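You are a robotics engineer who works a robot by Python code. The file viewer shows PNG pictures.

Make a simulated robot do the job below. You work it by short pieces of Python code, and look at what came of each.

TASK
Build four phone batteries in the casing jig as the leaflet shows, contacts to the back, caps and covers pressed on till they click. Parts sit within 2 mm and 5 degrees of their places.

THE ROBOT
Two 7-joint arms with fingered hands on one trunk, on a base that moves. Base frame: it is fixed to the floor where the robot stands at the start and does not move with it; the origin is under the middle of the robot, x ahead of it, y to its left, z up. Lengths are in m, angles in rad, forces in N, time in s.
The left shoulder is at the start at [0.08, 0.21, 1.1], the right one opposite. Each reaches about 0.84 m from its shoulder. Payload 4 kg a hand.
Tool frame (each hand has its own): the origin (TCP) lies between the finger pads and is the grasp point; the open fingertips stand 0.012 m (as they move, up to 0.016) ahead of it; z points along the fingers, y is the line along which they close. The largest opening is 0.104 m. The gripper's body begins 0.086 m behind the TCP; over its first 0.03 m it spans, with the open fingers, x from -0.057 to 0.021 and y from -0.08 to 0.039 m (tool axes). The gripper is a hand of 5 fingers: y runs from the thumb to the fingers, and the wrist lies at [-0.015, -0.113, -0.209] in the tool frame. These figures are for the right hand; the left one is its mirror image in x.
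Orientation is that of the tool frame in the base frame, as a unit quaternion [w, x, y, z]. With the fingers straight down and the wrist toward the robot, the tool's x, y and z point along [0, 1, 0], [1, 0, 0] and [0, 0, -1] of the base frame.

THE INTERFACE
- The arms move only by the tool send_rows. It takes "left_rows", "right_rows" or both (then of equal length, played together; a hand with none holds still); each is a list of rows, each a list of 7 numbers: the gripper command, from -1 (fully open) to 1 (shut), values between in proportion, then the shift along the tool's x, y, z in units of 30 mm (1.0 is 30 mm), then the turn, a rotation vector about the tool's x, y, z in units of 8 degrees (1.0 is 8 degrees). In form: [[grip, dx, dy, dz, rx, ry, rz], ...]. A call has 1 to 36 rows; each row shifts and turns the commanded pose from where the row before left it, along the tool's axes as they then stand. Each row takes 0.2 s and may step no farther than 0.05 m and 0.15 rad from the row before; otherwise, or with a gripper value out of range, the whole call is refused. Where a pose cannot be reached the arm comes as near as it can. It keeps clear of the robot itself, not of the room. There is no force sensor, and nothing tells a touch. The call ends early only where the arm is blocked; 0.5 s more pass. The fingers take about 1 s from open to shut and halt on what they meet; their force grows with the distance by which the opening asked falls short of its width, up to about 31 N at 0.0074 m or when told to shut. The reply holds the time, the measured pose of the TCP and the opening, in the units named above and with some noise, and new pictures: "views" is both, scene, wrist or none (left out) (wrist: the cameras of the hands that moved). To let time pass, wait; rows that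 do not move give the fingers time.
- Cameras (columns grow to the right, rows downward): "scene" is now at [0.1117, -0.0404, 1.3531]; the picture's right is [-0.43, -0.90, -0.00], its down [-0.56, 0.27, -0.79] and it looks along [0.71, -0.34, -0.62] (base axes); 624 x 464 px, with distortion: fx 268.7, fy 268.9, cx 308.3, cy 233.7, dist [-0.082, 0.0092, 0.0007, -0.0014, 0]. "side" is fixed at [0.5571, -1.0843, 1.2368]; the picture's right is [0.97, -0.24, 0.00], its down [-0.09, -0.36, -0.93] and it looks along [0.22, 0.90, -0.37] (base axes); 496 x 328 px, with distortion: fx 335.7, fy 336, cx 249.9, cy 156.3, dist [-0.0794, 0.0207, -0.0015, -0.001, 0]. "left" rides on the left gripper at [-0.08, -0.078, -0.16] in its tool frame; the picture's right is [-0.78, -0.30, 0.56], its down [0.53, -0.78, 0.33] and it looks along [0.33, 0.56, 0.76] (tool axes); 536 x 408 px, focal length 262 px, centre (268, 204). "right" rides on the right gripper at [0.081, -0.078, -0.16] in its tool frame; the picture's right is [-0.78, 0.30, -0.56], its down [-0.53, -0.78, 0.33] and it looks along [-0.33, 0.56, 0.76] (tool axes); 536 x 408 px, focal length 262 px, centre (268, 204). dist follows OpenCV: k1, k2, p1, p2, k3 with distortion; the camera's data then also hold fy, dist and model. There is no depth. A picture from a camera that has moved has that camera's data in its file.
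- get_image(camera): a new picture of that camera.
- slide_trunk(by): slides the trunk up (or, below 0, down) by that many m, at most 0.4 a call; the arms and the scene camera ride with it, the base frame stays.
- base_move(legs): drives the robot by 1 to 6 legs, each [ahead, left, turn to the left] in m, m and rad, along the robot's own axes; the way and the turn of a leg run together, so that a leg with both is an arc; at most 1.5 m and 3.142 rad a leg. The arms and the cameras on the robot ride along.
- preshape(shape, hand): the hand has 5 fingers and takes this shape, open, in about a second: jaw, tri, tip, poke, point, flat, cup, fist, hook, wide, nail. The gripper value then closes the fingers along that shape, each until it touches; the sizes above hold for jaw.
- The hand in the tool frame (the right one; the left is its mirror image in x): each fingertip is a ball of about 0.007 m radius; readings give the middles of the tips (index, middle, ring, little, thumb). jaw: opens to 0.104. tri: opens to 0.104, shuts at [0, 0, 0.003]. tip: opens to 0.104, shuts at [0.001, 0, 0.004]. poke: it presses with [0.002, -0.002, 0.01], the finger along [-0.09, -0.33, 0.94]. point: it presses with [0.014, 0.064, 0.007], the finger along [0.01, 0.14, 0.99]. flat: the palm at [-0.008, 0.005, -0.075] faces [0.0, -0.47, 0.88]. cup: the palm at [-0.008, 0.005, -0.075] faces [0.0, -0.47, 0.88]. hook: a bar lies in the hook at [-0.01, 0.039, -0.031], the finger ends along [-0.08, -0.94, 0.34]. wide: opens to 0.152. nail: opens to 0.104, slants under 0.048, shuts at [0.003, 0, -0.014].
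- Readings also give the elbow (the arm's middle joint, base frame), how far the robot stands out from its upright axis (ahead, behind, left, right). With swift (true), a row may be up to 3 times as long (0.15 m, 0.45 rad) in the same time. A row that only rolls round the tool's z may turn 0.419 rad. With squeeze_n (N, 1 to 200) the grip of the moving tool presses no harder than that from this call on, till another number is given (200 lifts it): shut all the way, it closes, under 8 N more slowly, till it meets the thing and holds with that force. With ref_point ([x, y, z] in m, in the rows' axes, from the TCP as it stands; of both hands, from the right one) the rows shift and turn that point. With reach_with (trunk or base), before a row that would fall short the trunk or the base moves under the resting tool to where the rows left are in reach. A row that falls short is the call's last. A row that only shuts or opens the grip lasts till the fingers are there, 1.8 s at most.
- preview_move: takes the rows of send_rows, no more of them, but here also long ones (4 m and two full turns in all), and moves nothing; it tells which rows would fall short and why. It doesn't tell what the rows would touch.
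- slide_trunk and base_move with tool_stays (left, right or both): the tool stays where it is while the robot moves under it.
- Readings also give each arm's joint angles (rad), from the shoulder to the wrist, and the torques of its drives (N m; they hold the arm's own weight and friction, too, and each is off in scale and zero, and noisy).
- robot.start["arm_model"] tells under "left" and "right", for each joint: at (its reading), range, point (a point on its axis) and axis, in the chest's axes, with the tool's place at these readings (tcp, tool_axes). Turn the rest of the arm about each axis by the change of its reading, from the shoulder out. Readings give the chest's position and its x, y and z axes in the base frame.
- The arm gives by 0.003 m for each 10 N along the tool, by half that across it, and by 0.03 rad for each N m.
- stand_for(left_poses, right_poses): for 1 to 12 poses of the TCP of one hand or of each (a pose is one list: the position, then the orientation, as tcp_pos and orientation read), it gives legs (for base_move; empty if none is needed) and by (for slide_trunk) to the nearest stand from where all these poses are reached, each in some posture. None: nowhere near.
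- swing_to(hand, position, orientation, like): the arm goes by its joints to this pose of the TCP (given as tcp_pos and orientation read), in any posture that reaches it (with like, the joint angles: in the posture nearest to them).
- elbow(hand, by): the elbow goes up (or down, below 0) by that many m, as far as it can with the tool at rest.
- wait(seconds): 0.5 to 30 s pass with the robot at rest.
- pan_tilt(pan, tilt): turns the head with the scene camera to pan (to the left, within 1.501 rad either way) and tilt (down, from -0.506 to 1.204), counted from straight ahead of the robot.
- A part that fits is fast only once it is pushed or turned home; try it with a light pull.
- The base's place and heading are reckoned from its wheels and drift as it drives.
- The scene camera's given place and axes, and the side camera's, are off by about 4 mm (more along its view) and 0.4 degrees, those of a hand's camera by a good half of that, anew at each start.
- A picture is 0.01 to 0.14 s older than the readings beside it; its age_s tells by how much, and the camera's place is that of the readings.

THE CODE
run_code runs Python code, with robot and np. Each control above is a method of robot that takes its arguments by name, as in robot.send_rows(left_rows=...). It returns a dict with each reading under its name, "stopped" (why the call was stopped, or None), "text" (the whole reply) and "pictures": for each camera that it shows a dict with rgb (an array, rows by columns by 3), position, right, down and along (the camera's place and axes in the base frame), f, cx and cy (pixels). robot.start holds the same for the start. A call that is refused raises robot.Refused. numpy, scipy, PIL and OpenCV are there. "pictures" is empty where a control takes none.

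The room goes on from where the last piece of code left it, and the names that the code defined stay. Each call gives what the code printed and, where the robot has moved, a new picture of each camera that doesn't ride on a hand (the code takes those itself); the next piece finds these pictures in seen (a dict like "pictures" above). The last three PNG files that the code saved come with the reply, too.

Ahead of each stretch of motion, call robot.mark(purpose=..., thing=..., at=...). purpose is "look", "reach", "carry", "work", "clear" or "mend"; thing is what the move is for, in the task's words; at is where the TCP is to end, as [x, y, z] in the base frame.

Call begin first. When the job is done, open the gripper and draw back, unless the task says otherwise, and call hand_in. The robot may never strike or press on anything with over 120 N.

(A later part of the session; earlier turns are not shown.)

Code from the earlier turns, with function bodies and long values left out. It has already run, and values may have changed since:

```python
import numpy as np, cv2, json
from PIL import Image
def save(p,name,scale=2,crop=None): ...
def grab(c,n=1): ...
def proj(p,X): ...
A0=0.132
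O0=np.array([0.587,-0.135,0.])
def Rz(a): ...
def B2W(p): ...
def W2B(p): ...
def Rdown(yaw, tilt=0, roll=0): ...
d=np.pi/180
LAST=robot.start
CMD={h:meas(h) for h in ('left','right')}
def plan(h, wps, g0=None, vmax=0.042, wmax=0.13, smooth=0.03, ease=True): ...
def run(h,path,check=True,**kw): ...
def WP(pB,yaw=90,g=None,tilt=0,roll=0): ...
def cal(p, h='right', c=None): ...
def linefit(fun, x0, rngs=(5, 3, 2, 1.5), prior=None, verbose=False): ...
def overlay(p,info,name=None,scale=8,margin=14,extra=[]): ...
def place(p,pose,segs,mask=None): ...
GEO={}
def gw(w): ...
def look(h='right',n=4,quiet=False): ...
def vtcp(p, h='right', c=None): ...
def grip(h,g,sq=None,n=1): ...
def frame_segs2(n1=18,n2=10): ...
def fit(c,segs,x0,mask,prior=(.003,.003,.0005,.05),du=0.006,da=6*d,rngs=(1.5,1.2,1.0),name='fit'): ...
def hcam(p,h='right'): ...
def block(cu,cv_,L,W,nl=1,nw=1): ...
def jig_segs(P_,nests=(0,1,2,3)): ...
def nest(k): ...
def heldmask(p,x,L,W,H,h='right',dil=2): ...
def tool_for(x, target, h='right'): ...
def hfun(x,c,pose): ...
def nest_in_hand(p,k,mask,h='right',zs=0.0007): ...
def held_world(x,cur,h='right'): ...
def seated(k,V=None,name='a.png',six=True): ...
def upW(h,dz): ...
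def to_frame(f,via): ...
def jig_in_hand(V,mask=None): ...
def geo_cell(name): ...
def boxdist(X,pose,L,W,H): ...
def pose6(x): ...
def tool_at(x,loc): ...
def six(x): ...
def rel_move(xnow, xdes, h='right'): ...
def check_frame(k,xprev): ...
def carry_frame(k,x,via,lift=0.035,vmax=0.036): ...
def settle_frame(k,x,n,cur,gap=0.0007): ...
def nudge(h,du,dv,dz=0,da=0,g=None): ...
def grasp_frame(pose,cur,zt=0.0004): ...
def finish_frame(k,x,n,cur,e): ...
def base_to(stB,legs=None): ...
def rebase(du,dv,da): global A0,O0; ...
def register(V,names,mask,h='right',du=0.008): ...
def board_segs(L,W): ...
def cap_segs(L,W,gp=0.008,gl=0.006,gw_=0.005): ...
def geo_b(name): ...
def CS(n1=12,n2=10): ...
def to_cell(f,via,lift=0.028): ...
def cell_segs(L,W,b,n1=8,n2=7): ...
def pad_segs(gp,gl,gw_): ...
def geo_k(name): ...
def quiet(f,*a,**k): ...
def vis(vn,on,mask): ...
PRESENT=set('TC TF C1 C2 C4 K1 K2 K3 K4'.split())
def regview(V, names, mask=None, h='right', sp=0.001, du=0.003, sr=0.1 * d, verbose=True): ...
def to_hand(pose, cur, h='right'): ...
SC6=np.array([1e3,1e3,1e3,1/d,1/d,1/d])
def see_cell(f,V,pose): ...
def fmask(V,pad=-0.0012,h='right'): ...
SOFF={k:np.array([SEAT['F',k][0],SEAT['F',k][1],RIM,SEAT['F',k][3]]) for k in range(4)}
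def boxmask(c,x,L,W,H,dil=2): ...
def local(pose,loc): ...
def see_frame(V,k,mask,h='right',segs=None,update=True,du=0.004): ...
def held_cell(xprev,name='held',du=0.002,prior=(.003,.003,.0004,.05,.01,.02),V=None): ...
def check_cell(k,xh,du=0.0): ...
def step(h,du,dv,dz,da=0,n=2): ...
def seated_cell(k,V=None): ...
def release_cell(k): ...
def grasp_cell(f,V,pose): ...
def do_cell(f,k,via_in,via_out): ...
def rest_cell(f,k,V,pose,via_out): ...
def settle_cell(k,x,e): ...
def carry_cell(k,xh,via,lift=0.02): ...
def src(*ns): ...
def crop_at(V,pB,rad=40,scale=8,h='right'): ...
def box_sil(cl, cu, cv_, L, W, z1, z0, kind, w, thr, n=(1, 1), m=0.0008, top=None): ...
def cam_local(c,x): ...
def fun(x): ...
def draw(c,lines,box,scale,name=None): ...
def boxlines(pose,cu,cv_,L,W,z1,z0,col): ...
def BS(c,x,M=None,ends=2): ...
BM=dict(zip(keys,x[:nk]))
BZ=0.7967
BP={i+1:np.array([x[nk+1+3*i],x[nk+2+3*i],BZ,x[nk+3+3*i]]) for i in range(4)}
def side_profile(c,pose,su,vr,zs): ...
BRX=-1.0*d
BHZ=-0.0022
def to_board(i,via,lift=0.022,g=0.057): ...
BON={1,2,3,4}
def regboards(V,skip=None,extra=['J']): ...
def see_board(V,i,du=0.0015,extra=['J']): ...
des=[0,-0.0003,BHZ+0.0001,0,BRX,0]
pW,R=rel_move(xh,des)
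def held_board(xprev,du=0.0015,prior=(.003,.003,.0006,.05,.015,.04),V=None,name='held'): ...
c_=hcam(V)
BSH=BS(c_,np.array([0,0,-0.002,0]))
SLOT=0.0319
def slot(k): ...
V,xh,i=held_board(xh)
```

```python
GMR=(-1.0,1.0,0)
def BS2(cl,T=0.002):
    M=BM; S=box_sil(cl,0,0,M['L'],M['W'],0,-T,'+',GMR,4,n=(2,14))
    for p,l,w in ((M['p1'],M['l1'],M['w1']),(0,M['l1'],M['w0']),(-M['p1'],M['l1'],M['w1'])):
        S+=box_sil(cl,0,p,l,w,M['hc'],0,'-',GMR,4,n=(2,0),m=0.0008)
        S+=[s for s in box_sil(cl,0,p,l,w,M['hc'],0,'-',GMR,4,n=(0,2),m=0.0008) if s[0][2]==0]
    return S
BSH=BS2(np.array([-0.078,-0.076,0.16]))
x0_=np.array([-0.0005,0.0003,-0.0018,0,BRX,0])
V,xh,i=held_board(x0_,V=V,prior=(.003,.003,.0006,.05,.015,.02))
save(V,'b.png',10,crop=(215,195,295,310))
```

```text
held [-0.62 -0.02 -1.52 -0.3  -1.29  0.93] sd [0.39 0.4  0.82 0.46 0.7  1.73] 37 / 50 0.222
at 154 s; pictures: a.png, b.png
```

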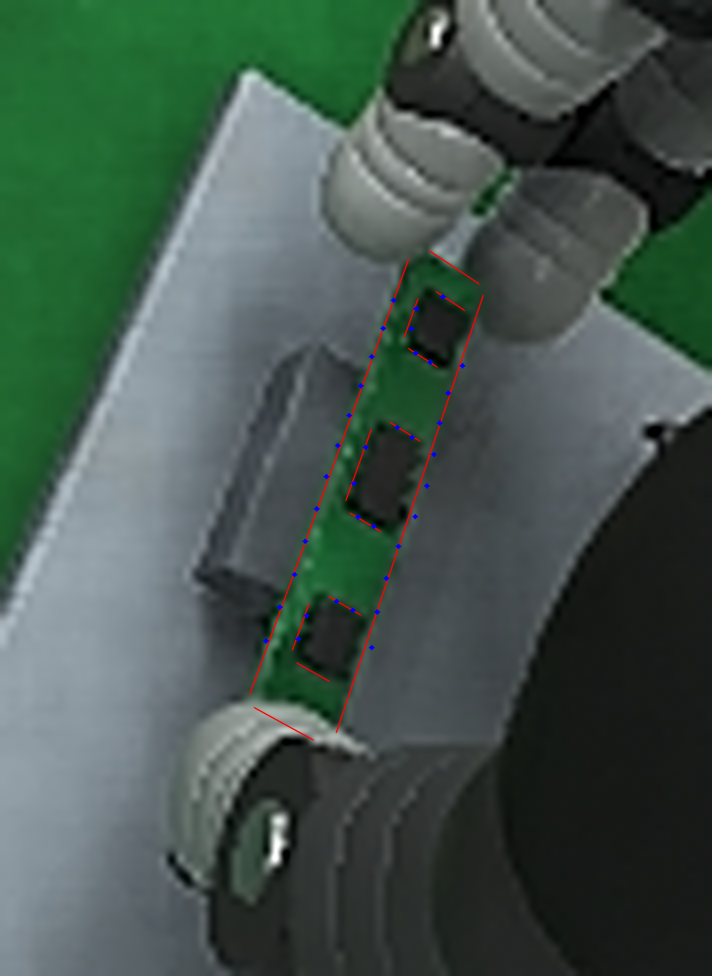

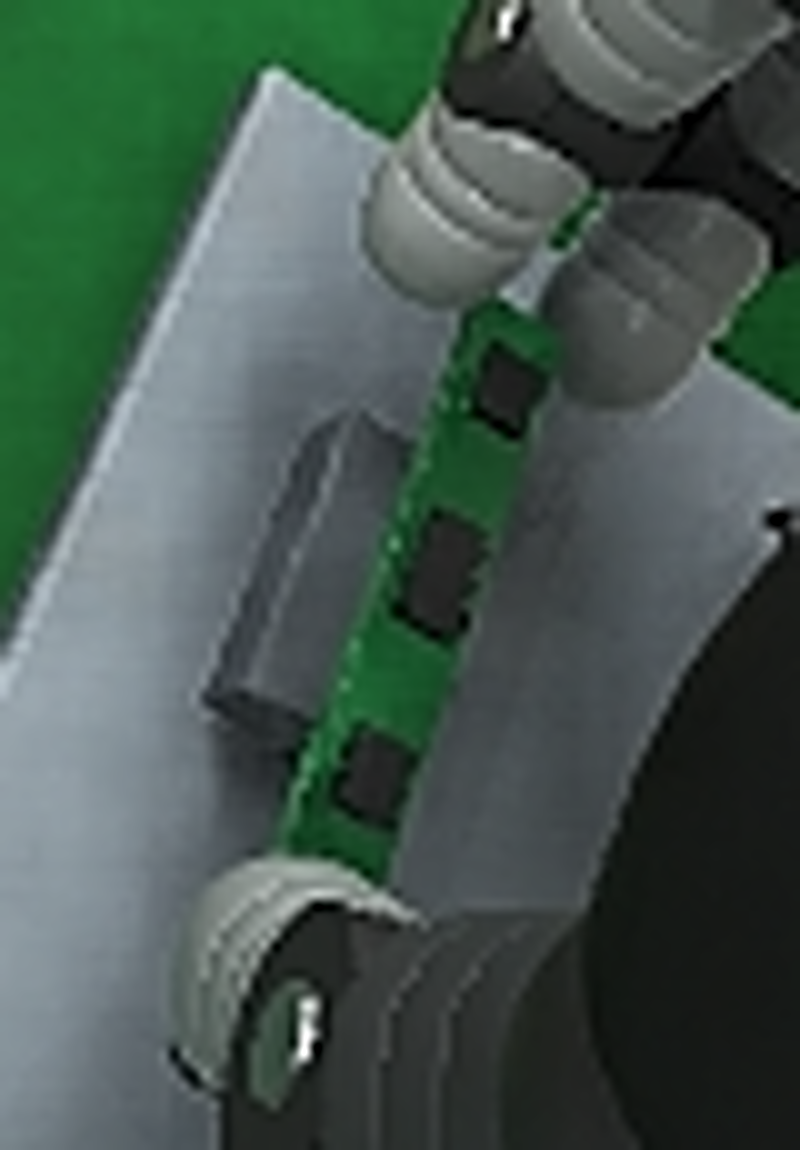

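```python
def check_board(k,xh,du=0.0):
    V,x,i=held_board(xh,du=du,prior=(.001,.001,.0002,.02,.006,.005))
    mk=fmask(V,0.0)|boxmask(hcam(V),x+[0,0,0.0012,0,0,0],0.008,0.047,0.0032,1)
    c,fr,info=see_frame(V,k,mk); cur=vtcp(c); tgt=local(fr,[SLOT,0,0])
    e=held_world(x,cur)-tgt; Hm=Rz(-A0)@cur[1]@Rdown(90*d).T; nz=(Hm@pose6(x))[:,2]
    print('board - slot',(e*SC6[:4]).round(2),'lean',(nz[:2]/d).round(2),'w',LAST['right_gripper_width'])
    a=overlay(V,i,None,scale=8,margin=30); b=overlay(V,info,None,scale=6,margin=15) if info['n'] else a
    H=max(a.shape[0],b.shape[0]); Image.fromarray(np.hstack([np.pad(q,((0,H-q.shape[0]),(0,0),(0,0))) for q in (a,b)])).save('a.png')
    return V,x,tgt,cur,e
def carry_board(k,xh,via,lift=0.012,hover=0.0145):
    t=slot(k)+[0,0,hover,0]; pW,R=tool_for(np.r_[xh[:5],0],t); pW=pW-Rz(A0)@[0.002,0,0]
    run('right',plan('right',([upW('right',lift)] if lift else [])+via+[(pW+[0,0,0.016],R),(pW,R)],smooth=0.018,vmax=0.036))
    return check_board(k,xh,0.001)
xh[5]=0
V,xh,tgt,cur,e=carry_board(0,xh,[WP([0.04,-0.17,0.838],90.5,roll=-1),WP([0.02,-0.10,0.838],90.5,roll=-1)])
Lf=grab('left',4); save(Lf,'b.png',6,crop=(240,120,380,240))
```

```text
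right t 157.3 B [0.0296 0.1248 0.8176] ypr [90.46  0.15 -1.16] w 0.0424 err mm [ 3.  -0.7 -0.8] rot [-0.13  0.15  0.11] q [-0.208, 1.309, -1.829, 1.065, 1.443, -0.553, 0.019] chest z 1.1991
held [-0.29  0.05 -1.56  0.14 -1.33  0.05] sd [0.1  0.1  0.19 0.21 0.27 0.29] 35 / 50 0.15
regview [ 0.89 -0.18 -0.5   0.02 -0.03  0.02] sd [0.03 0.03 0.08] 40 0.107
frame 0 off nest [-0.2   0.04  0.72 -0.08] 89 0.111
board - slot [ 0.55 -1.16 14.3   0.4 ] lean [0.11 0.2 ] w 0.0424
at 157 s; pictures: scene, side, a.png, b.png
```

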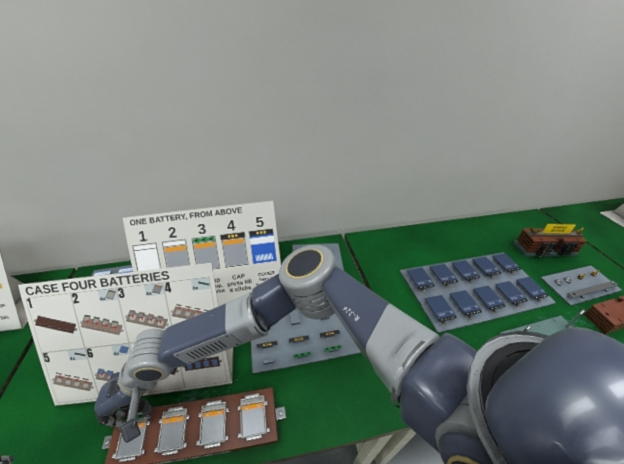

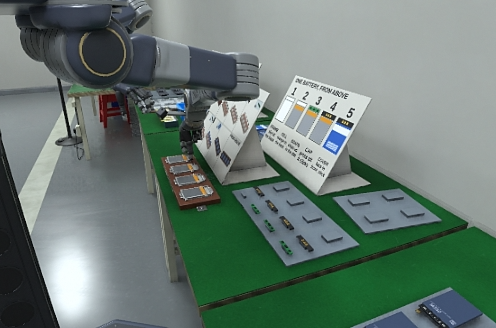

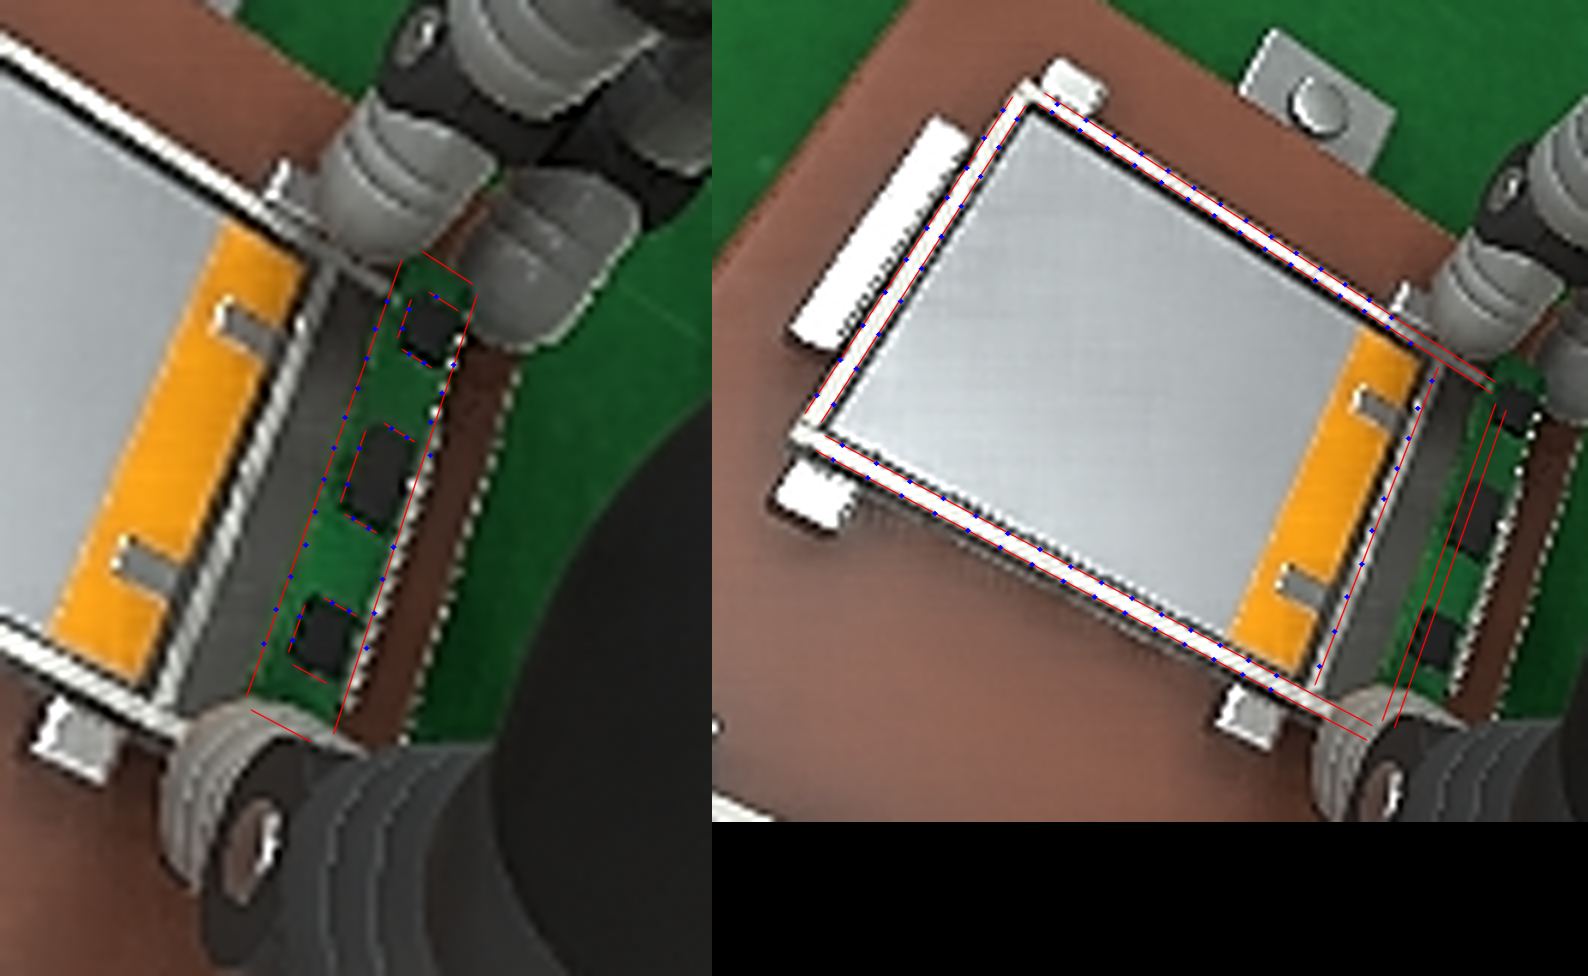

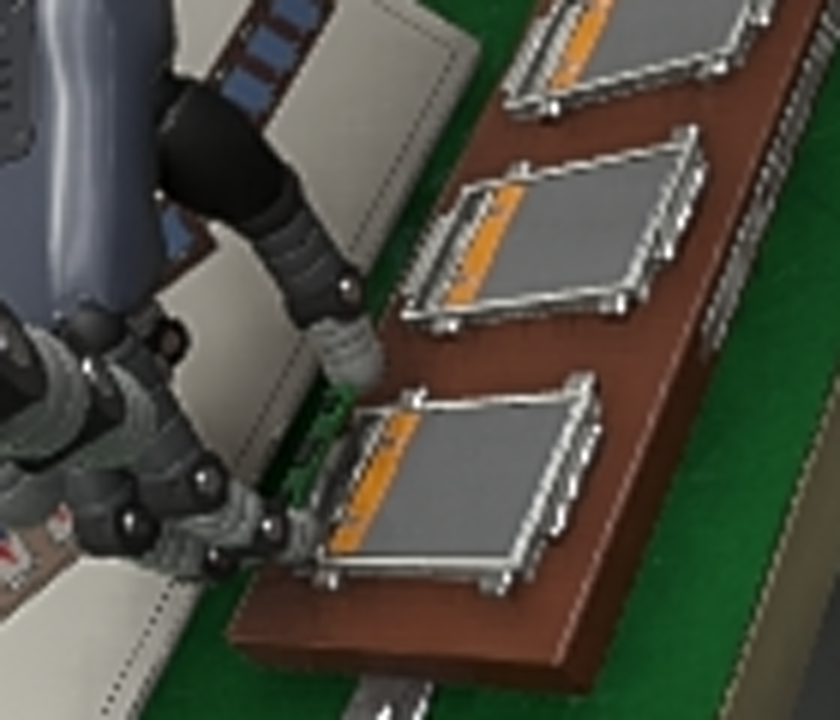

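```python
def see_frame2(V,k,mask,h='right',du=0.003):
    # camera from jig and frame together, the frame's height held
    c=regview(V,['J'],mask,h,du=du); p0=nest(k)+SOFF[k]; S=frame_segs2()
    x,info=linefit(lambda x:place(c,x,S,mask),p0,rngs=(1.0,0.9),prior=np.array([.0003,.0003,.00003,.3*d]))
    dz=p0[2]-x[2]; v=W2B(c['position'])-x[:3]; y=x.copy(); y[:3]+=v*(0.65*dz/v[2])
    print('frame',k,'off nest',((x-nest(k))*SC6[:4]).round(2),'->',((y-nest(k))*SC6[:4]).round(2),info['n'],info['rms'])
    return c,y,info
def check_board(k,xh,du=0.0):
    V,x,i=held_board(xh,du=du,prior=(.001,.001,.0001,.02,.006,.005))
    mk=fmask(V,0.0)|boxmask(hcam(V),x+[0,0,0.0012,0,0,0],0.008,0.047,0.0032,1)
    c,fr,info=see_frame2(V,k,mk); cur=vtcp(c); tgt=local(fr,[SLOT,0,0])
    e=held_world(x,cur)-tgt; Hm=Rz(-A0)@cur[1]@Rdown(90*d).T; nz=(Hm@pose6(x))[:,2]
    print('board - slot',(e*SC6[:4]).round(2),'lean',(nz[:2]/d).round(2),'w',LAST['right_gripper_width'])
    a=overlay(V,i,None,scale=8,margin=30); b=overlay(V,info,None,scale=6,margin=15) if info['n'] else a
    H=max(a.shape[0],b.shape[0]); Image.fromarray(np.hstack([np.pad(q,((0,H-q.shape[0]),(0,0),(0,0))) for q in (a,b)])).save('a.png')
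    return V,x,tgt,cur,e
V,xh,tgt,cur,e=check_board(0,xh)
step('right',-0.9*e[0],-0.9*e[1],0.0098-e[2],-0.85*e[3])
V,xh,tgt,cur,e=check_board(0,xh)
```

```text
held [-0.28  0.07 -1.57  0.1  -1.39  0.11] sd [0.06 0.06 0.1  0.21 0.26 0.29] 35 / 50 0.15
regview [ 0.89 -0.18 -0.5   0.02 -0.03  0.02] sd [0.03 0.03 0.08] 40 0.108
frame 0 off nest [-0.2   0.04  0.71 -0.08] -> [-0.3  -0.13  1.1  -0.08] 89 0.107
board - slot [ 0.66 -0.96 13.91  0.36] lean [0.18 0.25] w 0.0424
right t 157.8 B [0.0292 0.1258 0.8156] ypr [89.88  0.02 -1.49] w 0.0424 err mm [ 3.2 -0.5  1.3] rot [ 0.21  0.02 -0.17] q [-0.209, 1.302, -1.836, 1.066, 1.421, -0.539, 0.045] chest z 1.1991
held [-0.34  0.06 -1.57  0.09 -1.35  0.19] sd [0.06 0.06 0.1  0.21 0.26 0.29] 36 / 50 0.149
regview [ 0.44  0.65  0.63 -0.07  0.01 -0.02] sd [0.03 0.03 0.07] 40 0.085
frame 0 off nest [-0.21 -0.03  0.84 -0.08] -> [-0.29 -0.17  1.14 -0.08] 86 0.121
board - slot [-0.14 -0.36 10.67 -0.18] lean [ 0.23 -0.16] w 0.0424
at 158 s; pictures: scene, side, a.png
```

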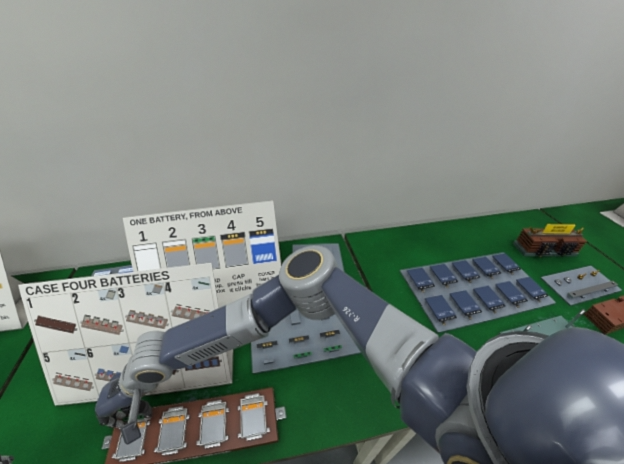

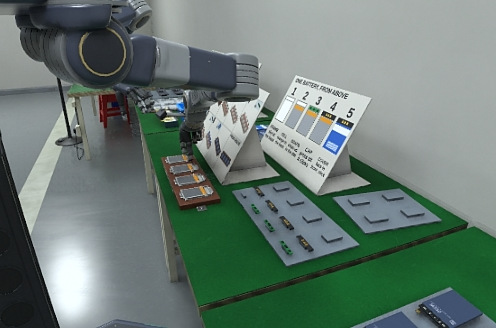

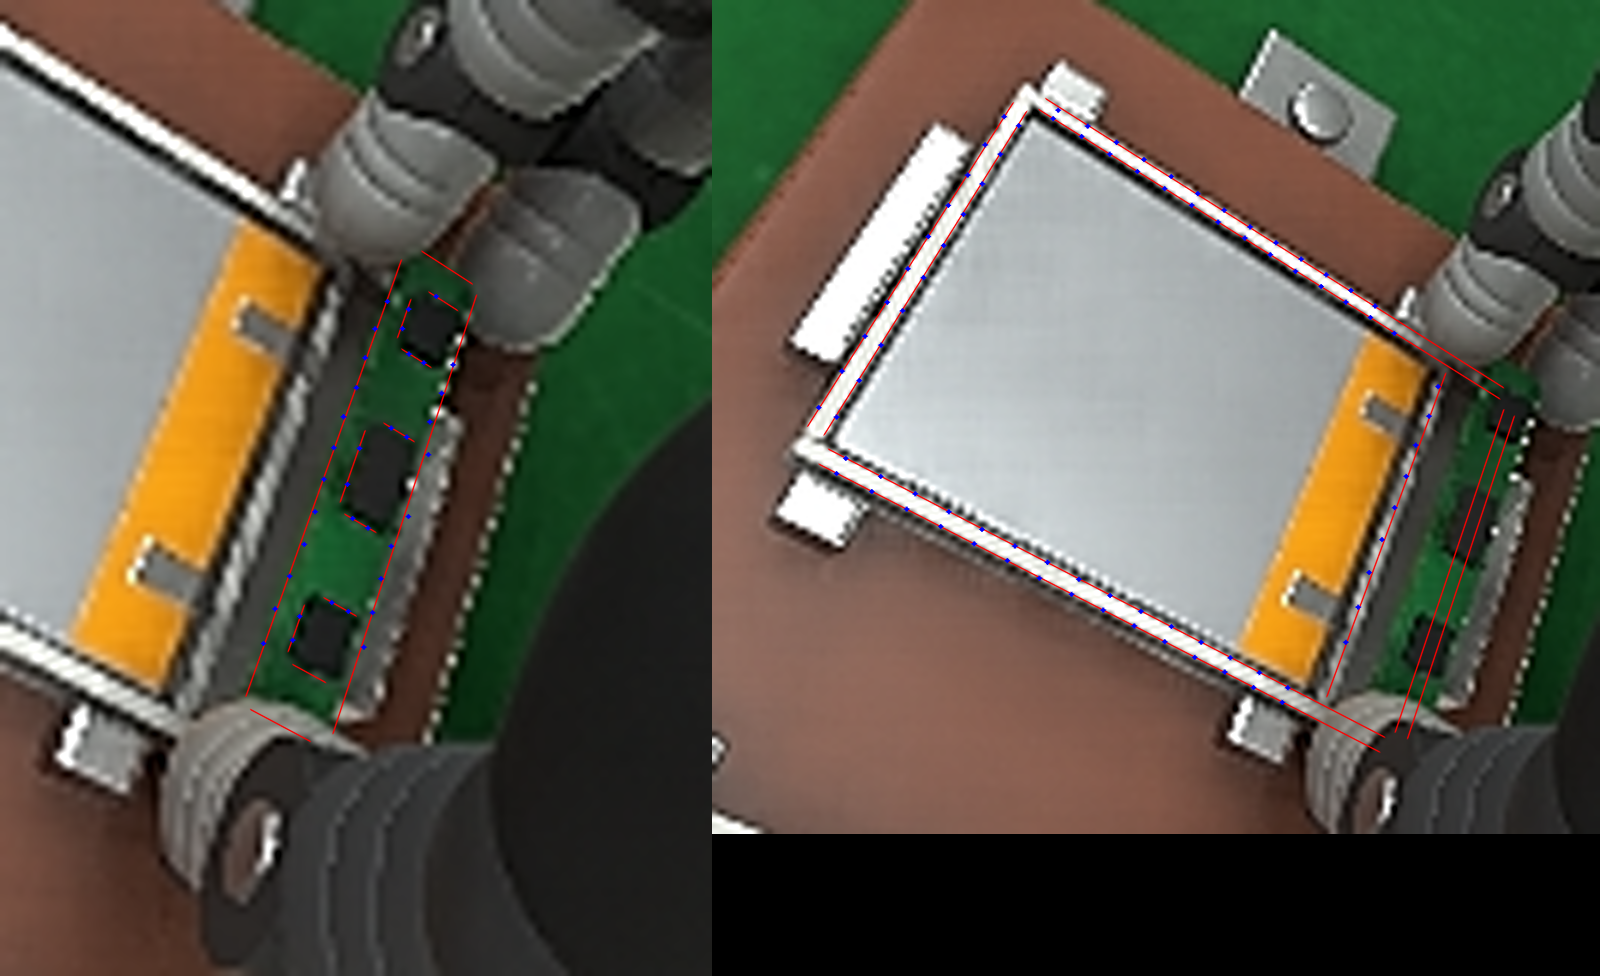

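```python
def seated_board(k,V=None,z=-0.003):
    V=V or look(quiet=True); mk=fmask(V,-0.0005)
    c,fr,info=see_frame2(V,k,mk); t=local(fr,[SLOT,0,z]); cl=cam_local(c,t)
    S=[s for s in BS2(cl) if s[2]=='-']
    x,i=fit(c,S,t,mk,prior=(.002,.002,.0001,.03),du=0.0015,da=1*d,name='board',rngs=(1,0.9))
    print('board - slot',((x-t)*SC6[:4]).round(2))
    u=proj(c,B2W(t[:3]))[0].astype(int); box=(u[0]-40,u[1]-50,u[0]+40,u[1]+50)
    Ls=boxlines(t,0,0,0.008,0.047,0,0,(255,0,0))+sum([boxlines(t,0,p,0.0052,w,0.0015,0.0015,(255,255,0)) for p,w in ((0.016,0.006),(0,0.009),(-0.016,0.006))],[])
    Image.fromarray(np.hstack([draw(c,Ls,box,9),draw(c,[],box,9)])).save('a.png'); return V,c,fr,x
def release_board(k):
    robot.mark(purpose='clear',thing='board in frame %d'%(k+1),at=(CMD['right'][0]+[0,0,0.022]).tolist())
    grip('right',gw(0.056)); return seated_board(k)
V,c,fr,x=release_board(0)
Lf=grab('left',4); save(Lf,'b.png',8,crop=(260,160,360,240))
```

```text
right t 159.1 B [0.0284 0.1263 0.814 ] ypr [89.76  0.01 -1.61] w 0.0551 err mm [ 2.4 -0.  -0.3] rot [ 0.32  0.01 -0.28] q [-0.211, 1.3, -1.836, 1.063, 1.421, -0.538, 0.045] chest z 1.1991
regview [ 0.32  0.61 -0.21 -0.07  0.04 -0.02] sd [0.03 0.04 0.08] 45 0.138
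frame 0 off nest [-0.17 -0.01  0.78 -0.08] -> [-0.27 -0.17  1.12 -0.08] 116 0.131
board [ 28.86 125.97 799.26  -0.35] sd [0.17 0.09 0.14 0.77] 16 / 18 0.198
board - slot [ 0.95  0.24  0.04 -0.56]
at 159 s; pictures: scene, side, a.png, b.png
```

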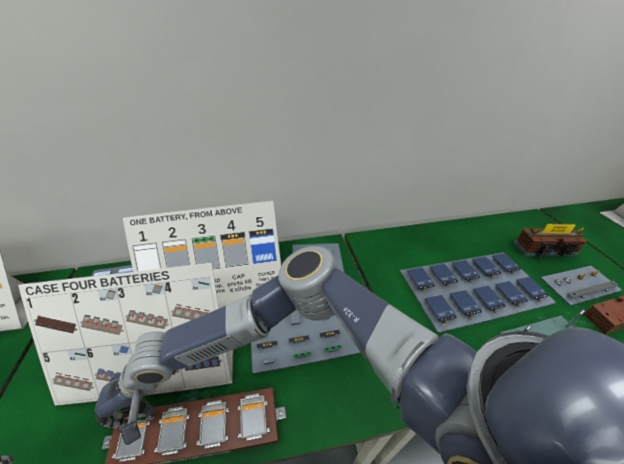

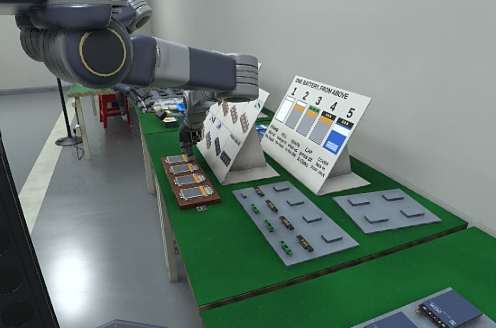

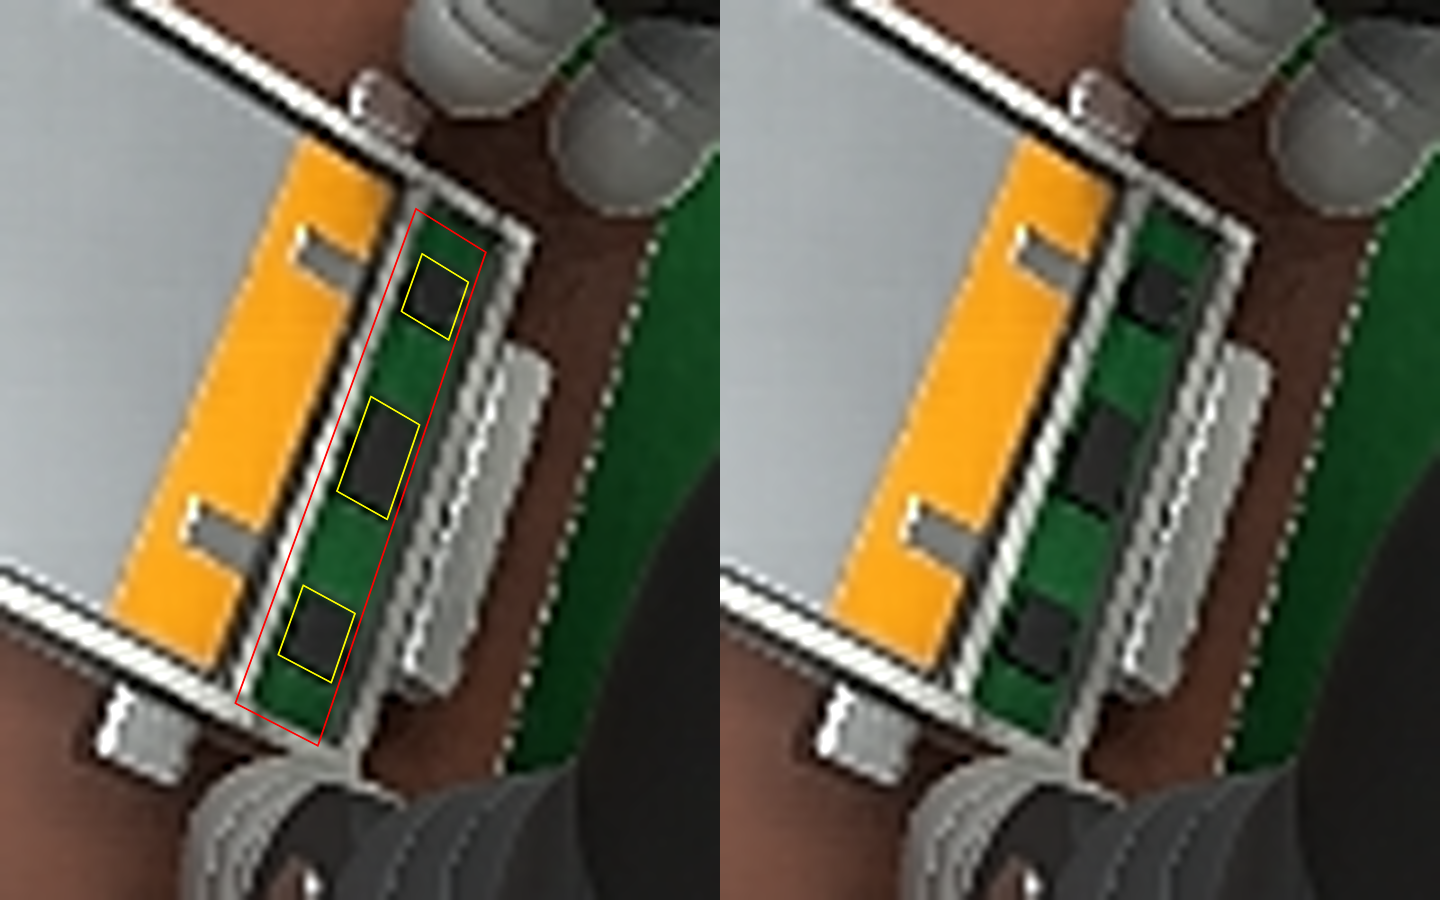

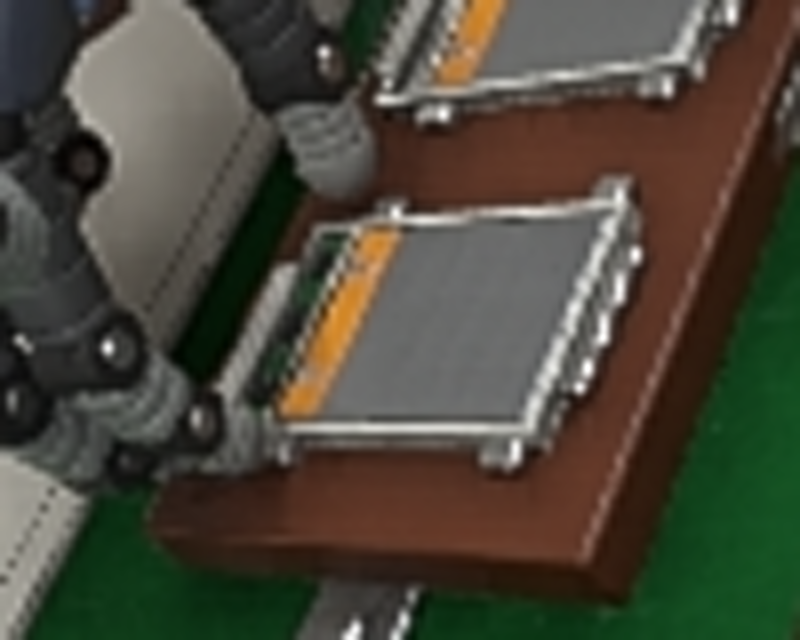

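```python
def to_board(i,via,lift=0.022,g=0.056):
    pose=BP[i]; _,R=tool_for([0,0,BHZ,0,BRX,0],pose); pW=B2W(np.r_[pose[0]-0.0017,pose[1],pose[2]+0.015])
    robot.mark(purpose='reach',thing='board %d'%i,at=B2W(np.r_[pose[:2],pose[2]-BHZ]).tolist())
    run('right',plan('right',[upW('right',lift)]+via+[(pW+[0,0,0.02],R,gw(g)),(pW,R)],smooth=0.02))
    V=look(); return see_board(V,i)
def see_board(V,i,du=0.0015):
    pose=BP[i]; c=regboards(V,None,[]); c2=regboards(V,None,['J']); mk=fmask(V,-0.0005); out=[]
    for cc in (c,c2):
        x,info=fit(cc,BS2(cam_local(cc,pose)),np.r_[pose[:2],BZ,pose[3]],mk,prior=(.003,.003,.00002,.05),du=du,da=1*d,name='board')
        x[3]=(x[3]+pose[3])/2; out.append(to_hand(x,vtcp(cc)))
    xh=(out[0]+out[1])/2
    print('in hand',(xh*SC6).round(2),'z both',(out[0][2]*1e3).round(2),(out[1][2]*1e3).round(2),'by reading',((BZ-vtcp(cal(V))[0][2])*1e3).round(2)); overlay(V,info,'a.png',scale=8,margin=30); return x,xh,info
def down_board(i,xh):
    des=[0,0.0,-0.0019,0,BRX,0]
    pW,R=rel_move(xh,des); run('right',plan('right',[(pW,R,gw(0.054))],vmax=0.01))
    V=look(); x,xh,info=see_board(V,i); return xh
def pinch_board(i,xh):
    assert -0.0026<xh[2]<-0.0012 and abs(xh[0])<0.0013 and abs(xh[1])<0.0018,'off'
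    grip('right',gw(0.040),2); V,x,inf=held_board(np.r_[xh[:5],0],prior=(.003,.003,.0002,.05,.01,.01)); BON.discard(i)
    assert 0.0412<LAST['right_gripper_width']<0.045 and inf['n']>25,'grip'
    return x
def settle_board(k,x,e):
    zt=0.0116+x[2]
    for it in range(4):
        if abs(e[0])+abs(e[3])*0.0235<0.00045 and abs(e[1])<0.00045 and e[2]-zt<0.0013: return x,e
        big_=e[2]-zt>0.002; g=0.9 if big_ else 0.8
        step('right',-g*e[0],-g*e[1],min(zt-e[2],0.0005),-e[3]*0.7 if abs(e[3])>(0.25 if big_ else 0.5)*d else 0,2 if big_ else 1)
        V,x,tgt,cur,e=check_board(k,x)
    raise RuntimeError('not centred')
x,xh,info=to_board(2,[WP([0.02,-0.10,0.84],90.5,roll=-1),WP([0.045,-0.18,0.84],90.5,roll=-1)])
xh=down_board(2,xh)
```

```text
right t 161.9 B [ 0.1195 -0.2602  0.8109] ypr [90.33  0.03 -1.26] w 0.0556 err mm [ 2.2 -1.5 -0.8] rot [ 0.26  0.03 -0.09] q [1.044, 1.375, -2.065, 1.642, 1.96, -0.63, -1.045] chest z 1.1975
cam tcp [ 0.1214 -0.2599  0.8113] [90.37  0.09 -1.34] minus read [1.96 0.3  0.44] minus cmd [ 4.13 -1.24 -0.36] tips [[0.0092, 0.0355, 0.0045], [-0.0092, 0.0348, 0.0044]] [0.0007, -0.0354, 0.0037]
regview [-0.13 -0.35  0.1  -0.01 -0.01  0.01] sd [0.05 0.03 0.09] 90 0.148
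regview [-0.01 -0.28  0.03 -0.17 -0.18  0.06] sd [0.07 0.04 0.13] 156 0.244
board [ 119.22 -258.62  796.7     0.01] sd [0.05 0.05 0.03 0.2 ] 48 / 50 0.203
board [ 119.13 -258.62  796.7     0.1 ] sd [0.05 0.06 0.03 0.2 ] 48 / 50 0.212
in hand [ -1.33   0.8  -14.38  -0.2   -1.4   -0.03] z both -14.34 -14.41 by reading -14.42
right t 162.6 B [ 0.1185 -0.2585  0.7985] ypr [90.33  0.17 -0.82] w 0.0541 err mm [ 2.5 -0.8 -0.7] rot [0.22 0.2  0.11] q [1.03, 1.354, -2.084, 1.625, 1.936, -0.614, -1.038] chest z 1.1975
cam tcp [ 0.1178 -0.2585  0.7999] [90.38  0.23 -0.76] minus read [-0.67  0.02  1.43] minus cmd [ 1.86 -0.79  0.69] tips [[0.009, 0.0342, 0.0034], [-0.0085, 0.0345, 0.0046]] [0.0003, -0.0345, 0.0037]
regview [-0.48  0.26  0.45 -0.03  0.01 -0.02] sd [0.07 0.04 0.12] 80 0.206
regview [-0.39  0.28  0.46 -0.19 -0.12  0.1 ] sd [0.08 0.05 0.16] 132 0.278
board [ 119.17 -258.68  796.7     0.22] sd [0.04 0.04 0.02 0.19] 43 / 50 0.163
board [ 119.09 -258.69  796.7     0.32] sd [0.04 0.04 0.02 0.17] 43 / 50 0.154
in hand [ 0.55  0.02 -2.05 -0.12 -0.84 -0.16] z both -2.06 -2.05 by reading -2.51
at 163 s; pictures: scene, side, a.png
```

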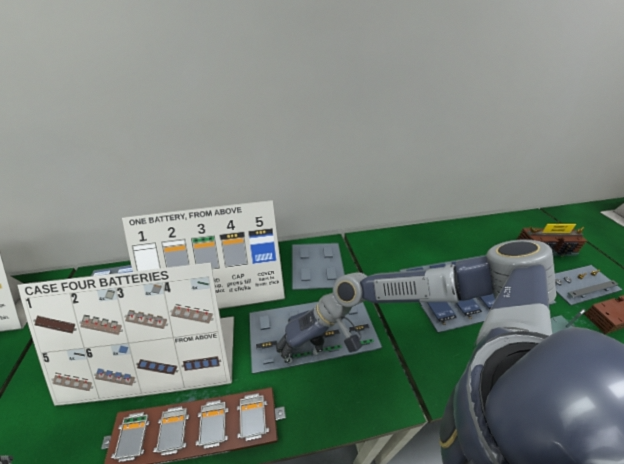

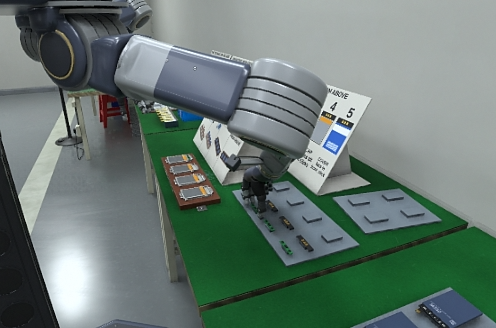

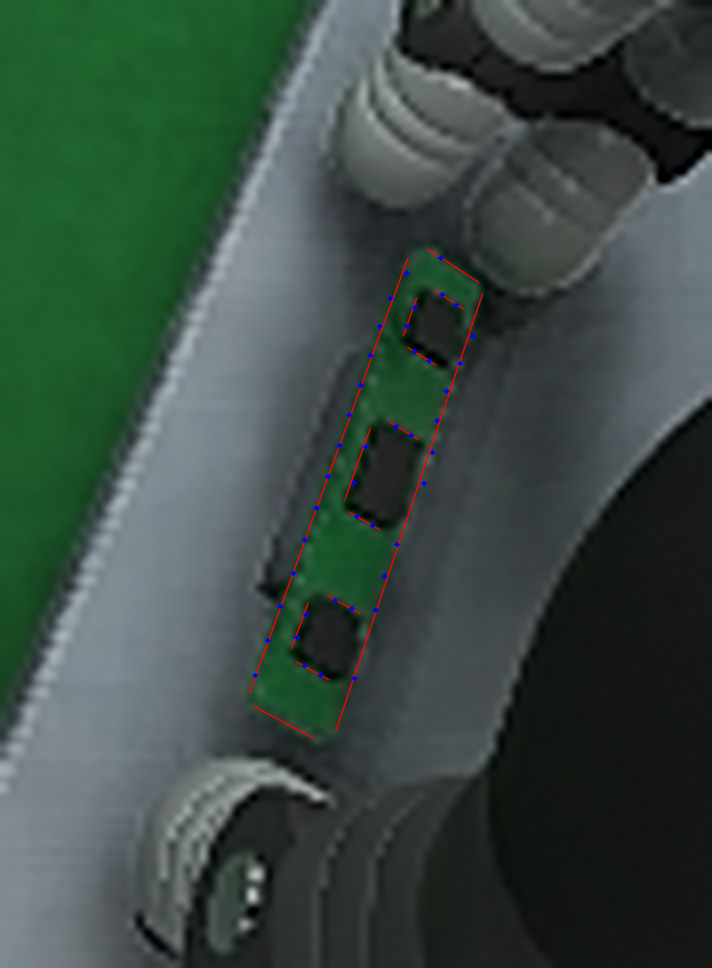

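```python
def take_board(i,k,xh,via):
    xh=pinch_board(i,xh)
    robot.mark(purpose='carry',thing='board %d to frame %d'%(i,k+1),at=B2W(slot(k)[:3]+[0,0,0.0115]).tolist())
    run('right',plan('right',[upW('right',0.016)],vmax=0.009),check=False)
    V,x2,inf=held_board(xh,du=0.001,prior=(.002,.002,.0002,.05,.01,.01))
    assert inf['n']>25 and LAST['right_gripper_width']>0.0412 and np.abs(x2[:3]-xh[:3]).max()<0.0012,'hold'
    return carry_board(k,x2,via)
V,xh,tgt,cur,e=take_board(2,1,xh,[WP([0.045,-0.18,0.838],90.5,roll=-1),WP([0.02,-0.10,0.838],90.5,roll=-1)])
xh,e=settle_board(1,xh,e)
```

```text
right t 163.7 B [ 0.1183 -0.2581  0.7983] ypr [90.33  0.17 -0.82] w 0.0412 err mm [ 2.4 -0.4 -0.9] rot [0.22 0.2  0.11] q [1.03, 1.353, -2.086, 1.625, 1.934, -0.613, -1.037] chest z 1.1975
held [-0.24 -0.13 -2.05  1.15 -0.62  0.34] sd [0.11 0.11 0.21 0.26 0.38 0.67] 36 / 50 0.166
Traceback (most recent call last):
  File "code94", line 8, in <module>
    V,xh,tgt,cur,e=take_board(2,1,xh,[WP([0.045,-0.18,0.838],90.5,roll=-1),WP([0.02,-0.10,0.838],90.5,roll=-1)])
                   ~~~~~~~~~~^^^^^^^^^^^^^^^^^^^^^^^^^^^^^^^^^^^^^^^^^^^^^^^^^^^^^^^^^^^^^^^^^^^^^^^^^^^^^^^^^^^
  File "code94", line 2, in take_board
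    xh=pinch_board(i,xh)
  File "code93", line 20, in pinch_board
    assert 0.0412<LAST['right_gripper_width']<0.045 and inf['n']>25,'grip'
           ^^^^^^^^^^^^^^^^^^^^^^^^^^^^^^^^^^^^^^^^^^^^^^^^^^^^^^^^
AssertionError: grip
at 164 s; pictures: scene, side, a.png
```

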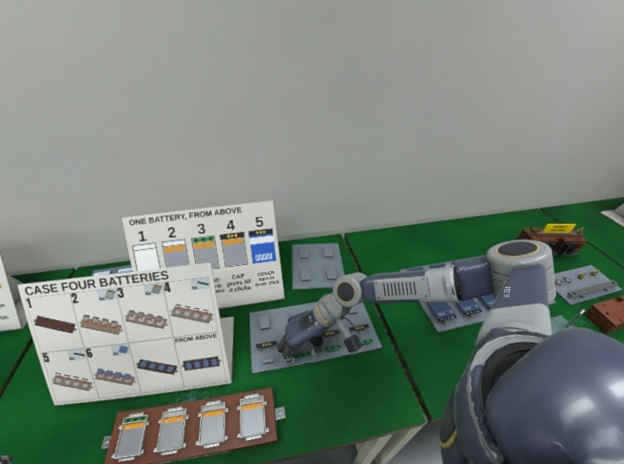

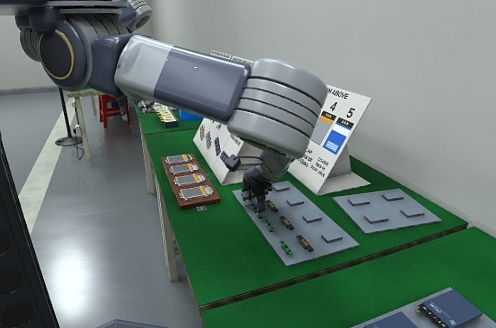

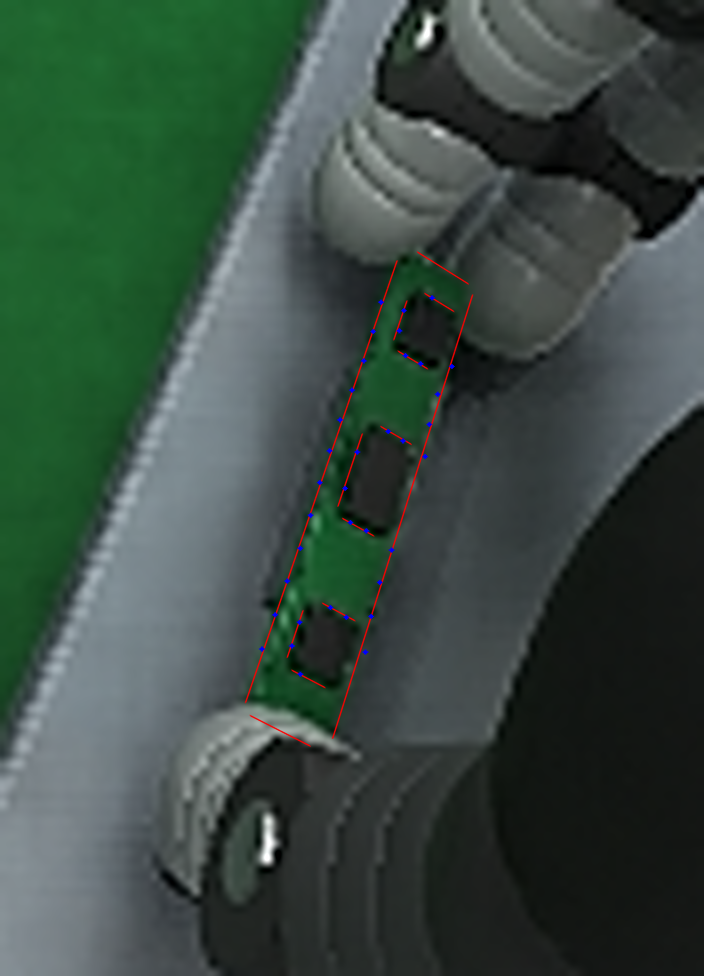

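```python
xh=np.array([-0.24e-3,-0.13e-3,-2.05e-3,1.15*d,-0.7*d,0])
robot.mark(purpose='carry',thing='board 2 to frame 2',at=B2W(slot(1)[:3]+[0,0,0.0115]).tolist())
run('right',plan('right',[upW('right',0.016)],vmax=0.009),check=False)
V,xh,inf=held_board(xh,du=0.001,prior=(.002,.002,.0002,.05,.01,.01)); print(LAST['right_gripper_width'],np.array(LAST['right_fingertips'])[[0,1,4]]*1e3)
```

```text
right t 164.8 B [ 0.1182 -0.2588  0.814 ] ypr [90.33  0.17 -0.82] w 0.0412 err mm [ 2.3 -1.2 -1.2] rot [0.22 0.2  0.11] q [1.028, 1.396, -2.077, 1.655, 1.957, -0.614, -1.019] chest z 1.2
held [-0.28  0.69 -2.04  1.84 -0.87  0.26] sd [0.15 0.16 0.29 0.38 0.55 0.9 ] 37 / 50 0.227
0.0412 [[  8.6  28.1   3.4]
 [ -8.7  26.4   3.6]
 [  0.2 -29.8   2.6]]
at 165 s; pictures: scene, side, a.png
```

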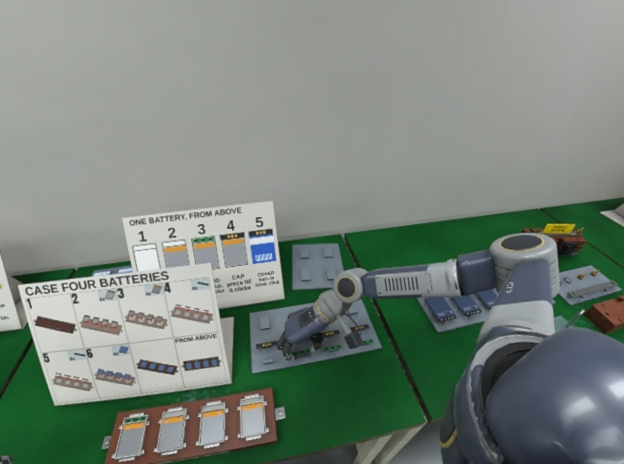

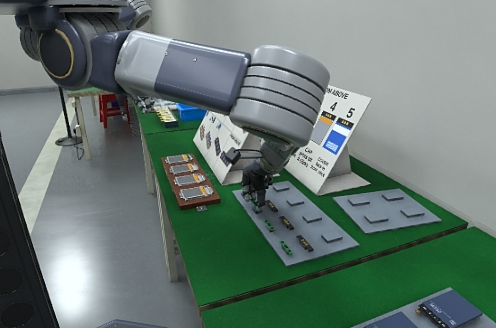

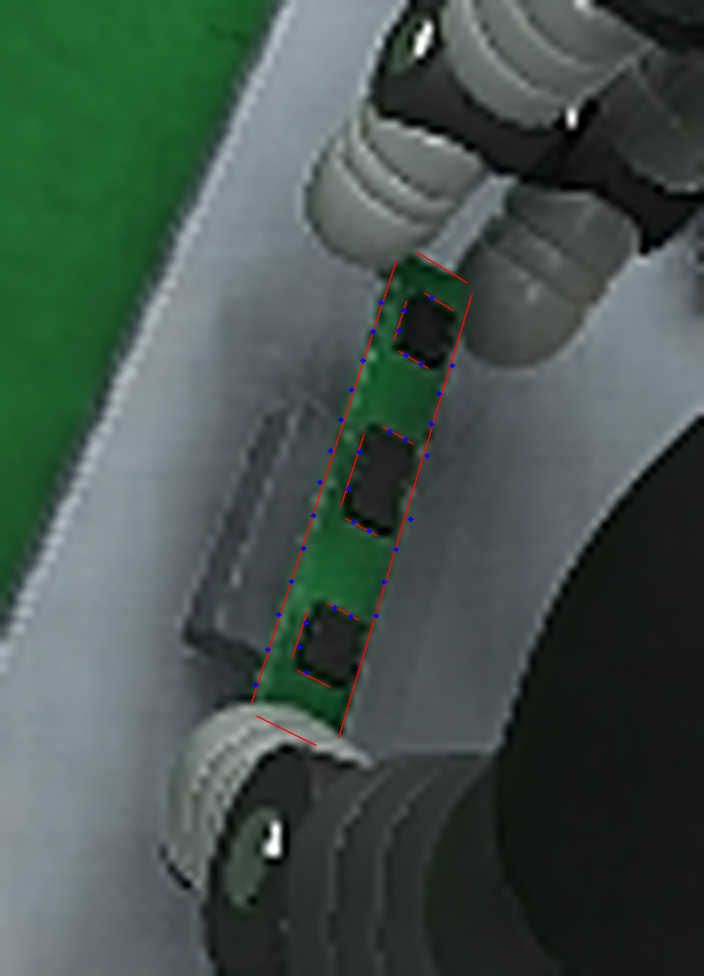

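```python
V,xh,tgt,cur,e=carry_board(1,xh,[WP([0.045,-0.18,0.838],90,roll=-1),WP([0.02,-0.10,0.838],89.5,roll=-1)])
xh,e=settle_board(1,xh,e)
```

```text
right t 167.5 B [0.0283 0.0402 0.8195] ypr [88.16  0.19 -0.81] w 0.0417 err mm [1.3 0.2 0.6] rot [-0.06  0.19 -0.14] q [0.068, 1.342, -1.934, 1.422, 1.196, -0.539, 0.283] chest z 1.1981
held [-0.02  0.26 -2.04  0.77 -0.53  0.41] sd [0.08 0.09 0.13 0.34 0.5  0.42] 34 / 50 0.204
regview [-0.28 -0.5   0.36  0.    0.08  0.03] sd [0.04 0.04 0.1 ] 60 0.177
frame 1 off nest [ 0.25  0.24  0.73 -0.09] -> [ 0.15  0.08  1.1  -0.09] 85 0.135
board - slot [-0.8  -0.98 14.39 -1.19] lean [ 0.53 -0.2 ] w 0.0417
right t 168.3 B [0.0307 0.0417 0.8134] ypr [89.08  0.07 -0.81] w 0.0417 err mm [ 2.9  0.8 -0.7] rot [-0.07  0.07 -0.06] q [0.063, 1.33, -1.939, 1.4, 1.223, -0.518, 0.232] chest z 1.1981
held [-0.21  0.38 -2.05  0.49 -0.56  0.47] sd [0.09 0.11 0.16 0.34 0.44 0.45] 38 / 50 0.236
regview [ 1.34 -0.2   0.17 -0.08 -0.   -0.04] sd [0.03 0.04 0.09] 60 0.169
frame 1 off nest [ 0.25  0.27  0.72 -0.04] -> [ 0.15  0.1   1.1  -0.04] 84 0.175
board - slot [ 0.51  0.84  9.   -0.59] lean [ 0.53 -0.42] w 0.0417
right t 168.8 B [0.0289 0.0421 0.814 ] ypr [89.65  0.16 -1.16] w 0.0427 err mm [ 1.5  1.9 -0.6] rot [0.28 0.15 0.1 ] q [0.065, 1.332, -1.939, 1.4, 1.241, -0.518, 0.211] chest z 1.1981
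held [ 0.5   0.57 -2.07  2.22 -0.82  0.51] sd [0.06 0.07 0.1  0.23 0.34 0.29] 35 / 50 0.155
regview [ 0.23  1.28 -0.2  -0.01  0.08  0.02] sd [0.04 0.05 0.11] 61 0.204
frame 1 off nest [ 0.21  0.22  0.77 -0.03] -> [ 0.11  0.06  1.11 -0.03] 84 0.145
board - slot [0.52 0.31 9.21 1.66] lean [ 0.65 -0.12] w 0.0427
right t 169.3 B [0.0294 0.0412 0.8147] ypr [88.73  0.18 -0.93] w 0.0427 err mm [ 2.4  1.3 -0.2] rot [0.06 0.18 0.34] q [0.066, 1.33, -1.937, 1.408, 1.208, -0.525, 0.257] chest z 1.1981
held [ 0.49  0.58 -2.09  2.16 -0.88  0.57] sd [0.04 0.05 0.07 0.15 0.21 0.21] 35 / 50 0.109
regview [ 1.19  0.79  0.53 -0.06 -0.01 -0.01] sd [0.04 0.04 0.1 ] 61 0.185
frame 1 off nest [ 0.25  0.23  0.79 -0.02] -> [ 0.16  0.08  1.12 -0.02] 83 0.131
board - slot [ 0.2  -0.27  9.58  0.63] lean [ 0.76 -0.05] w 0.0427
right t 169.7 B [0.0293 0.0415 0.8149] ypr [88.15 -0.26 -0.67] w 0.0427 err mm [ 2.5  1.3 -0. ] rot [-0.21 -0.26  0.2 ] q [0.065, 1.33, -1.936, 1.415, 1.173, -0.536, 0.293] chest z 1.1981
held [ 0.47  0.57 -2.1   2.06 -0.86  0.64] sd [0.05 0.06 0.09 0.18 0.25 0.26] 35 / 50 0.135
regview [ 0.6   1.18  0.5   0.01 -0.02 -0.01] sd [0.03 0.04 0.09] 58 0.171
frame 1 off nest [ 0.22  0.27  0.66 -0.03] -> [ 0.1   0.08  1.08 -0.03] 83 0.13
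board - slot [ 0.11 -0.09  9.79 -0.08] lean [0.43 0.15] w 0.0427
Traceback (most recent call last):
  File "code96", line 2, in <module>
    xh,e=settle_board(1,xh,e)
         ~~~~~~~~~~~~^^^^^^^^
  File "code93", line 29, in settle_board
    raise RuntimeError('not centred')
RuntimeError: not centred
at 170 s; pictures: scene, side, a.png
```

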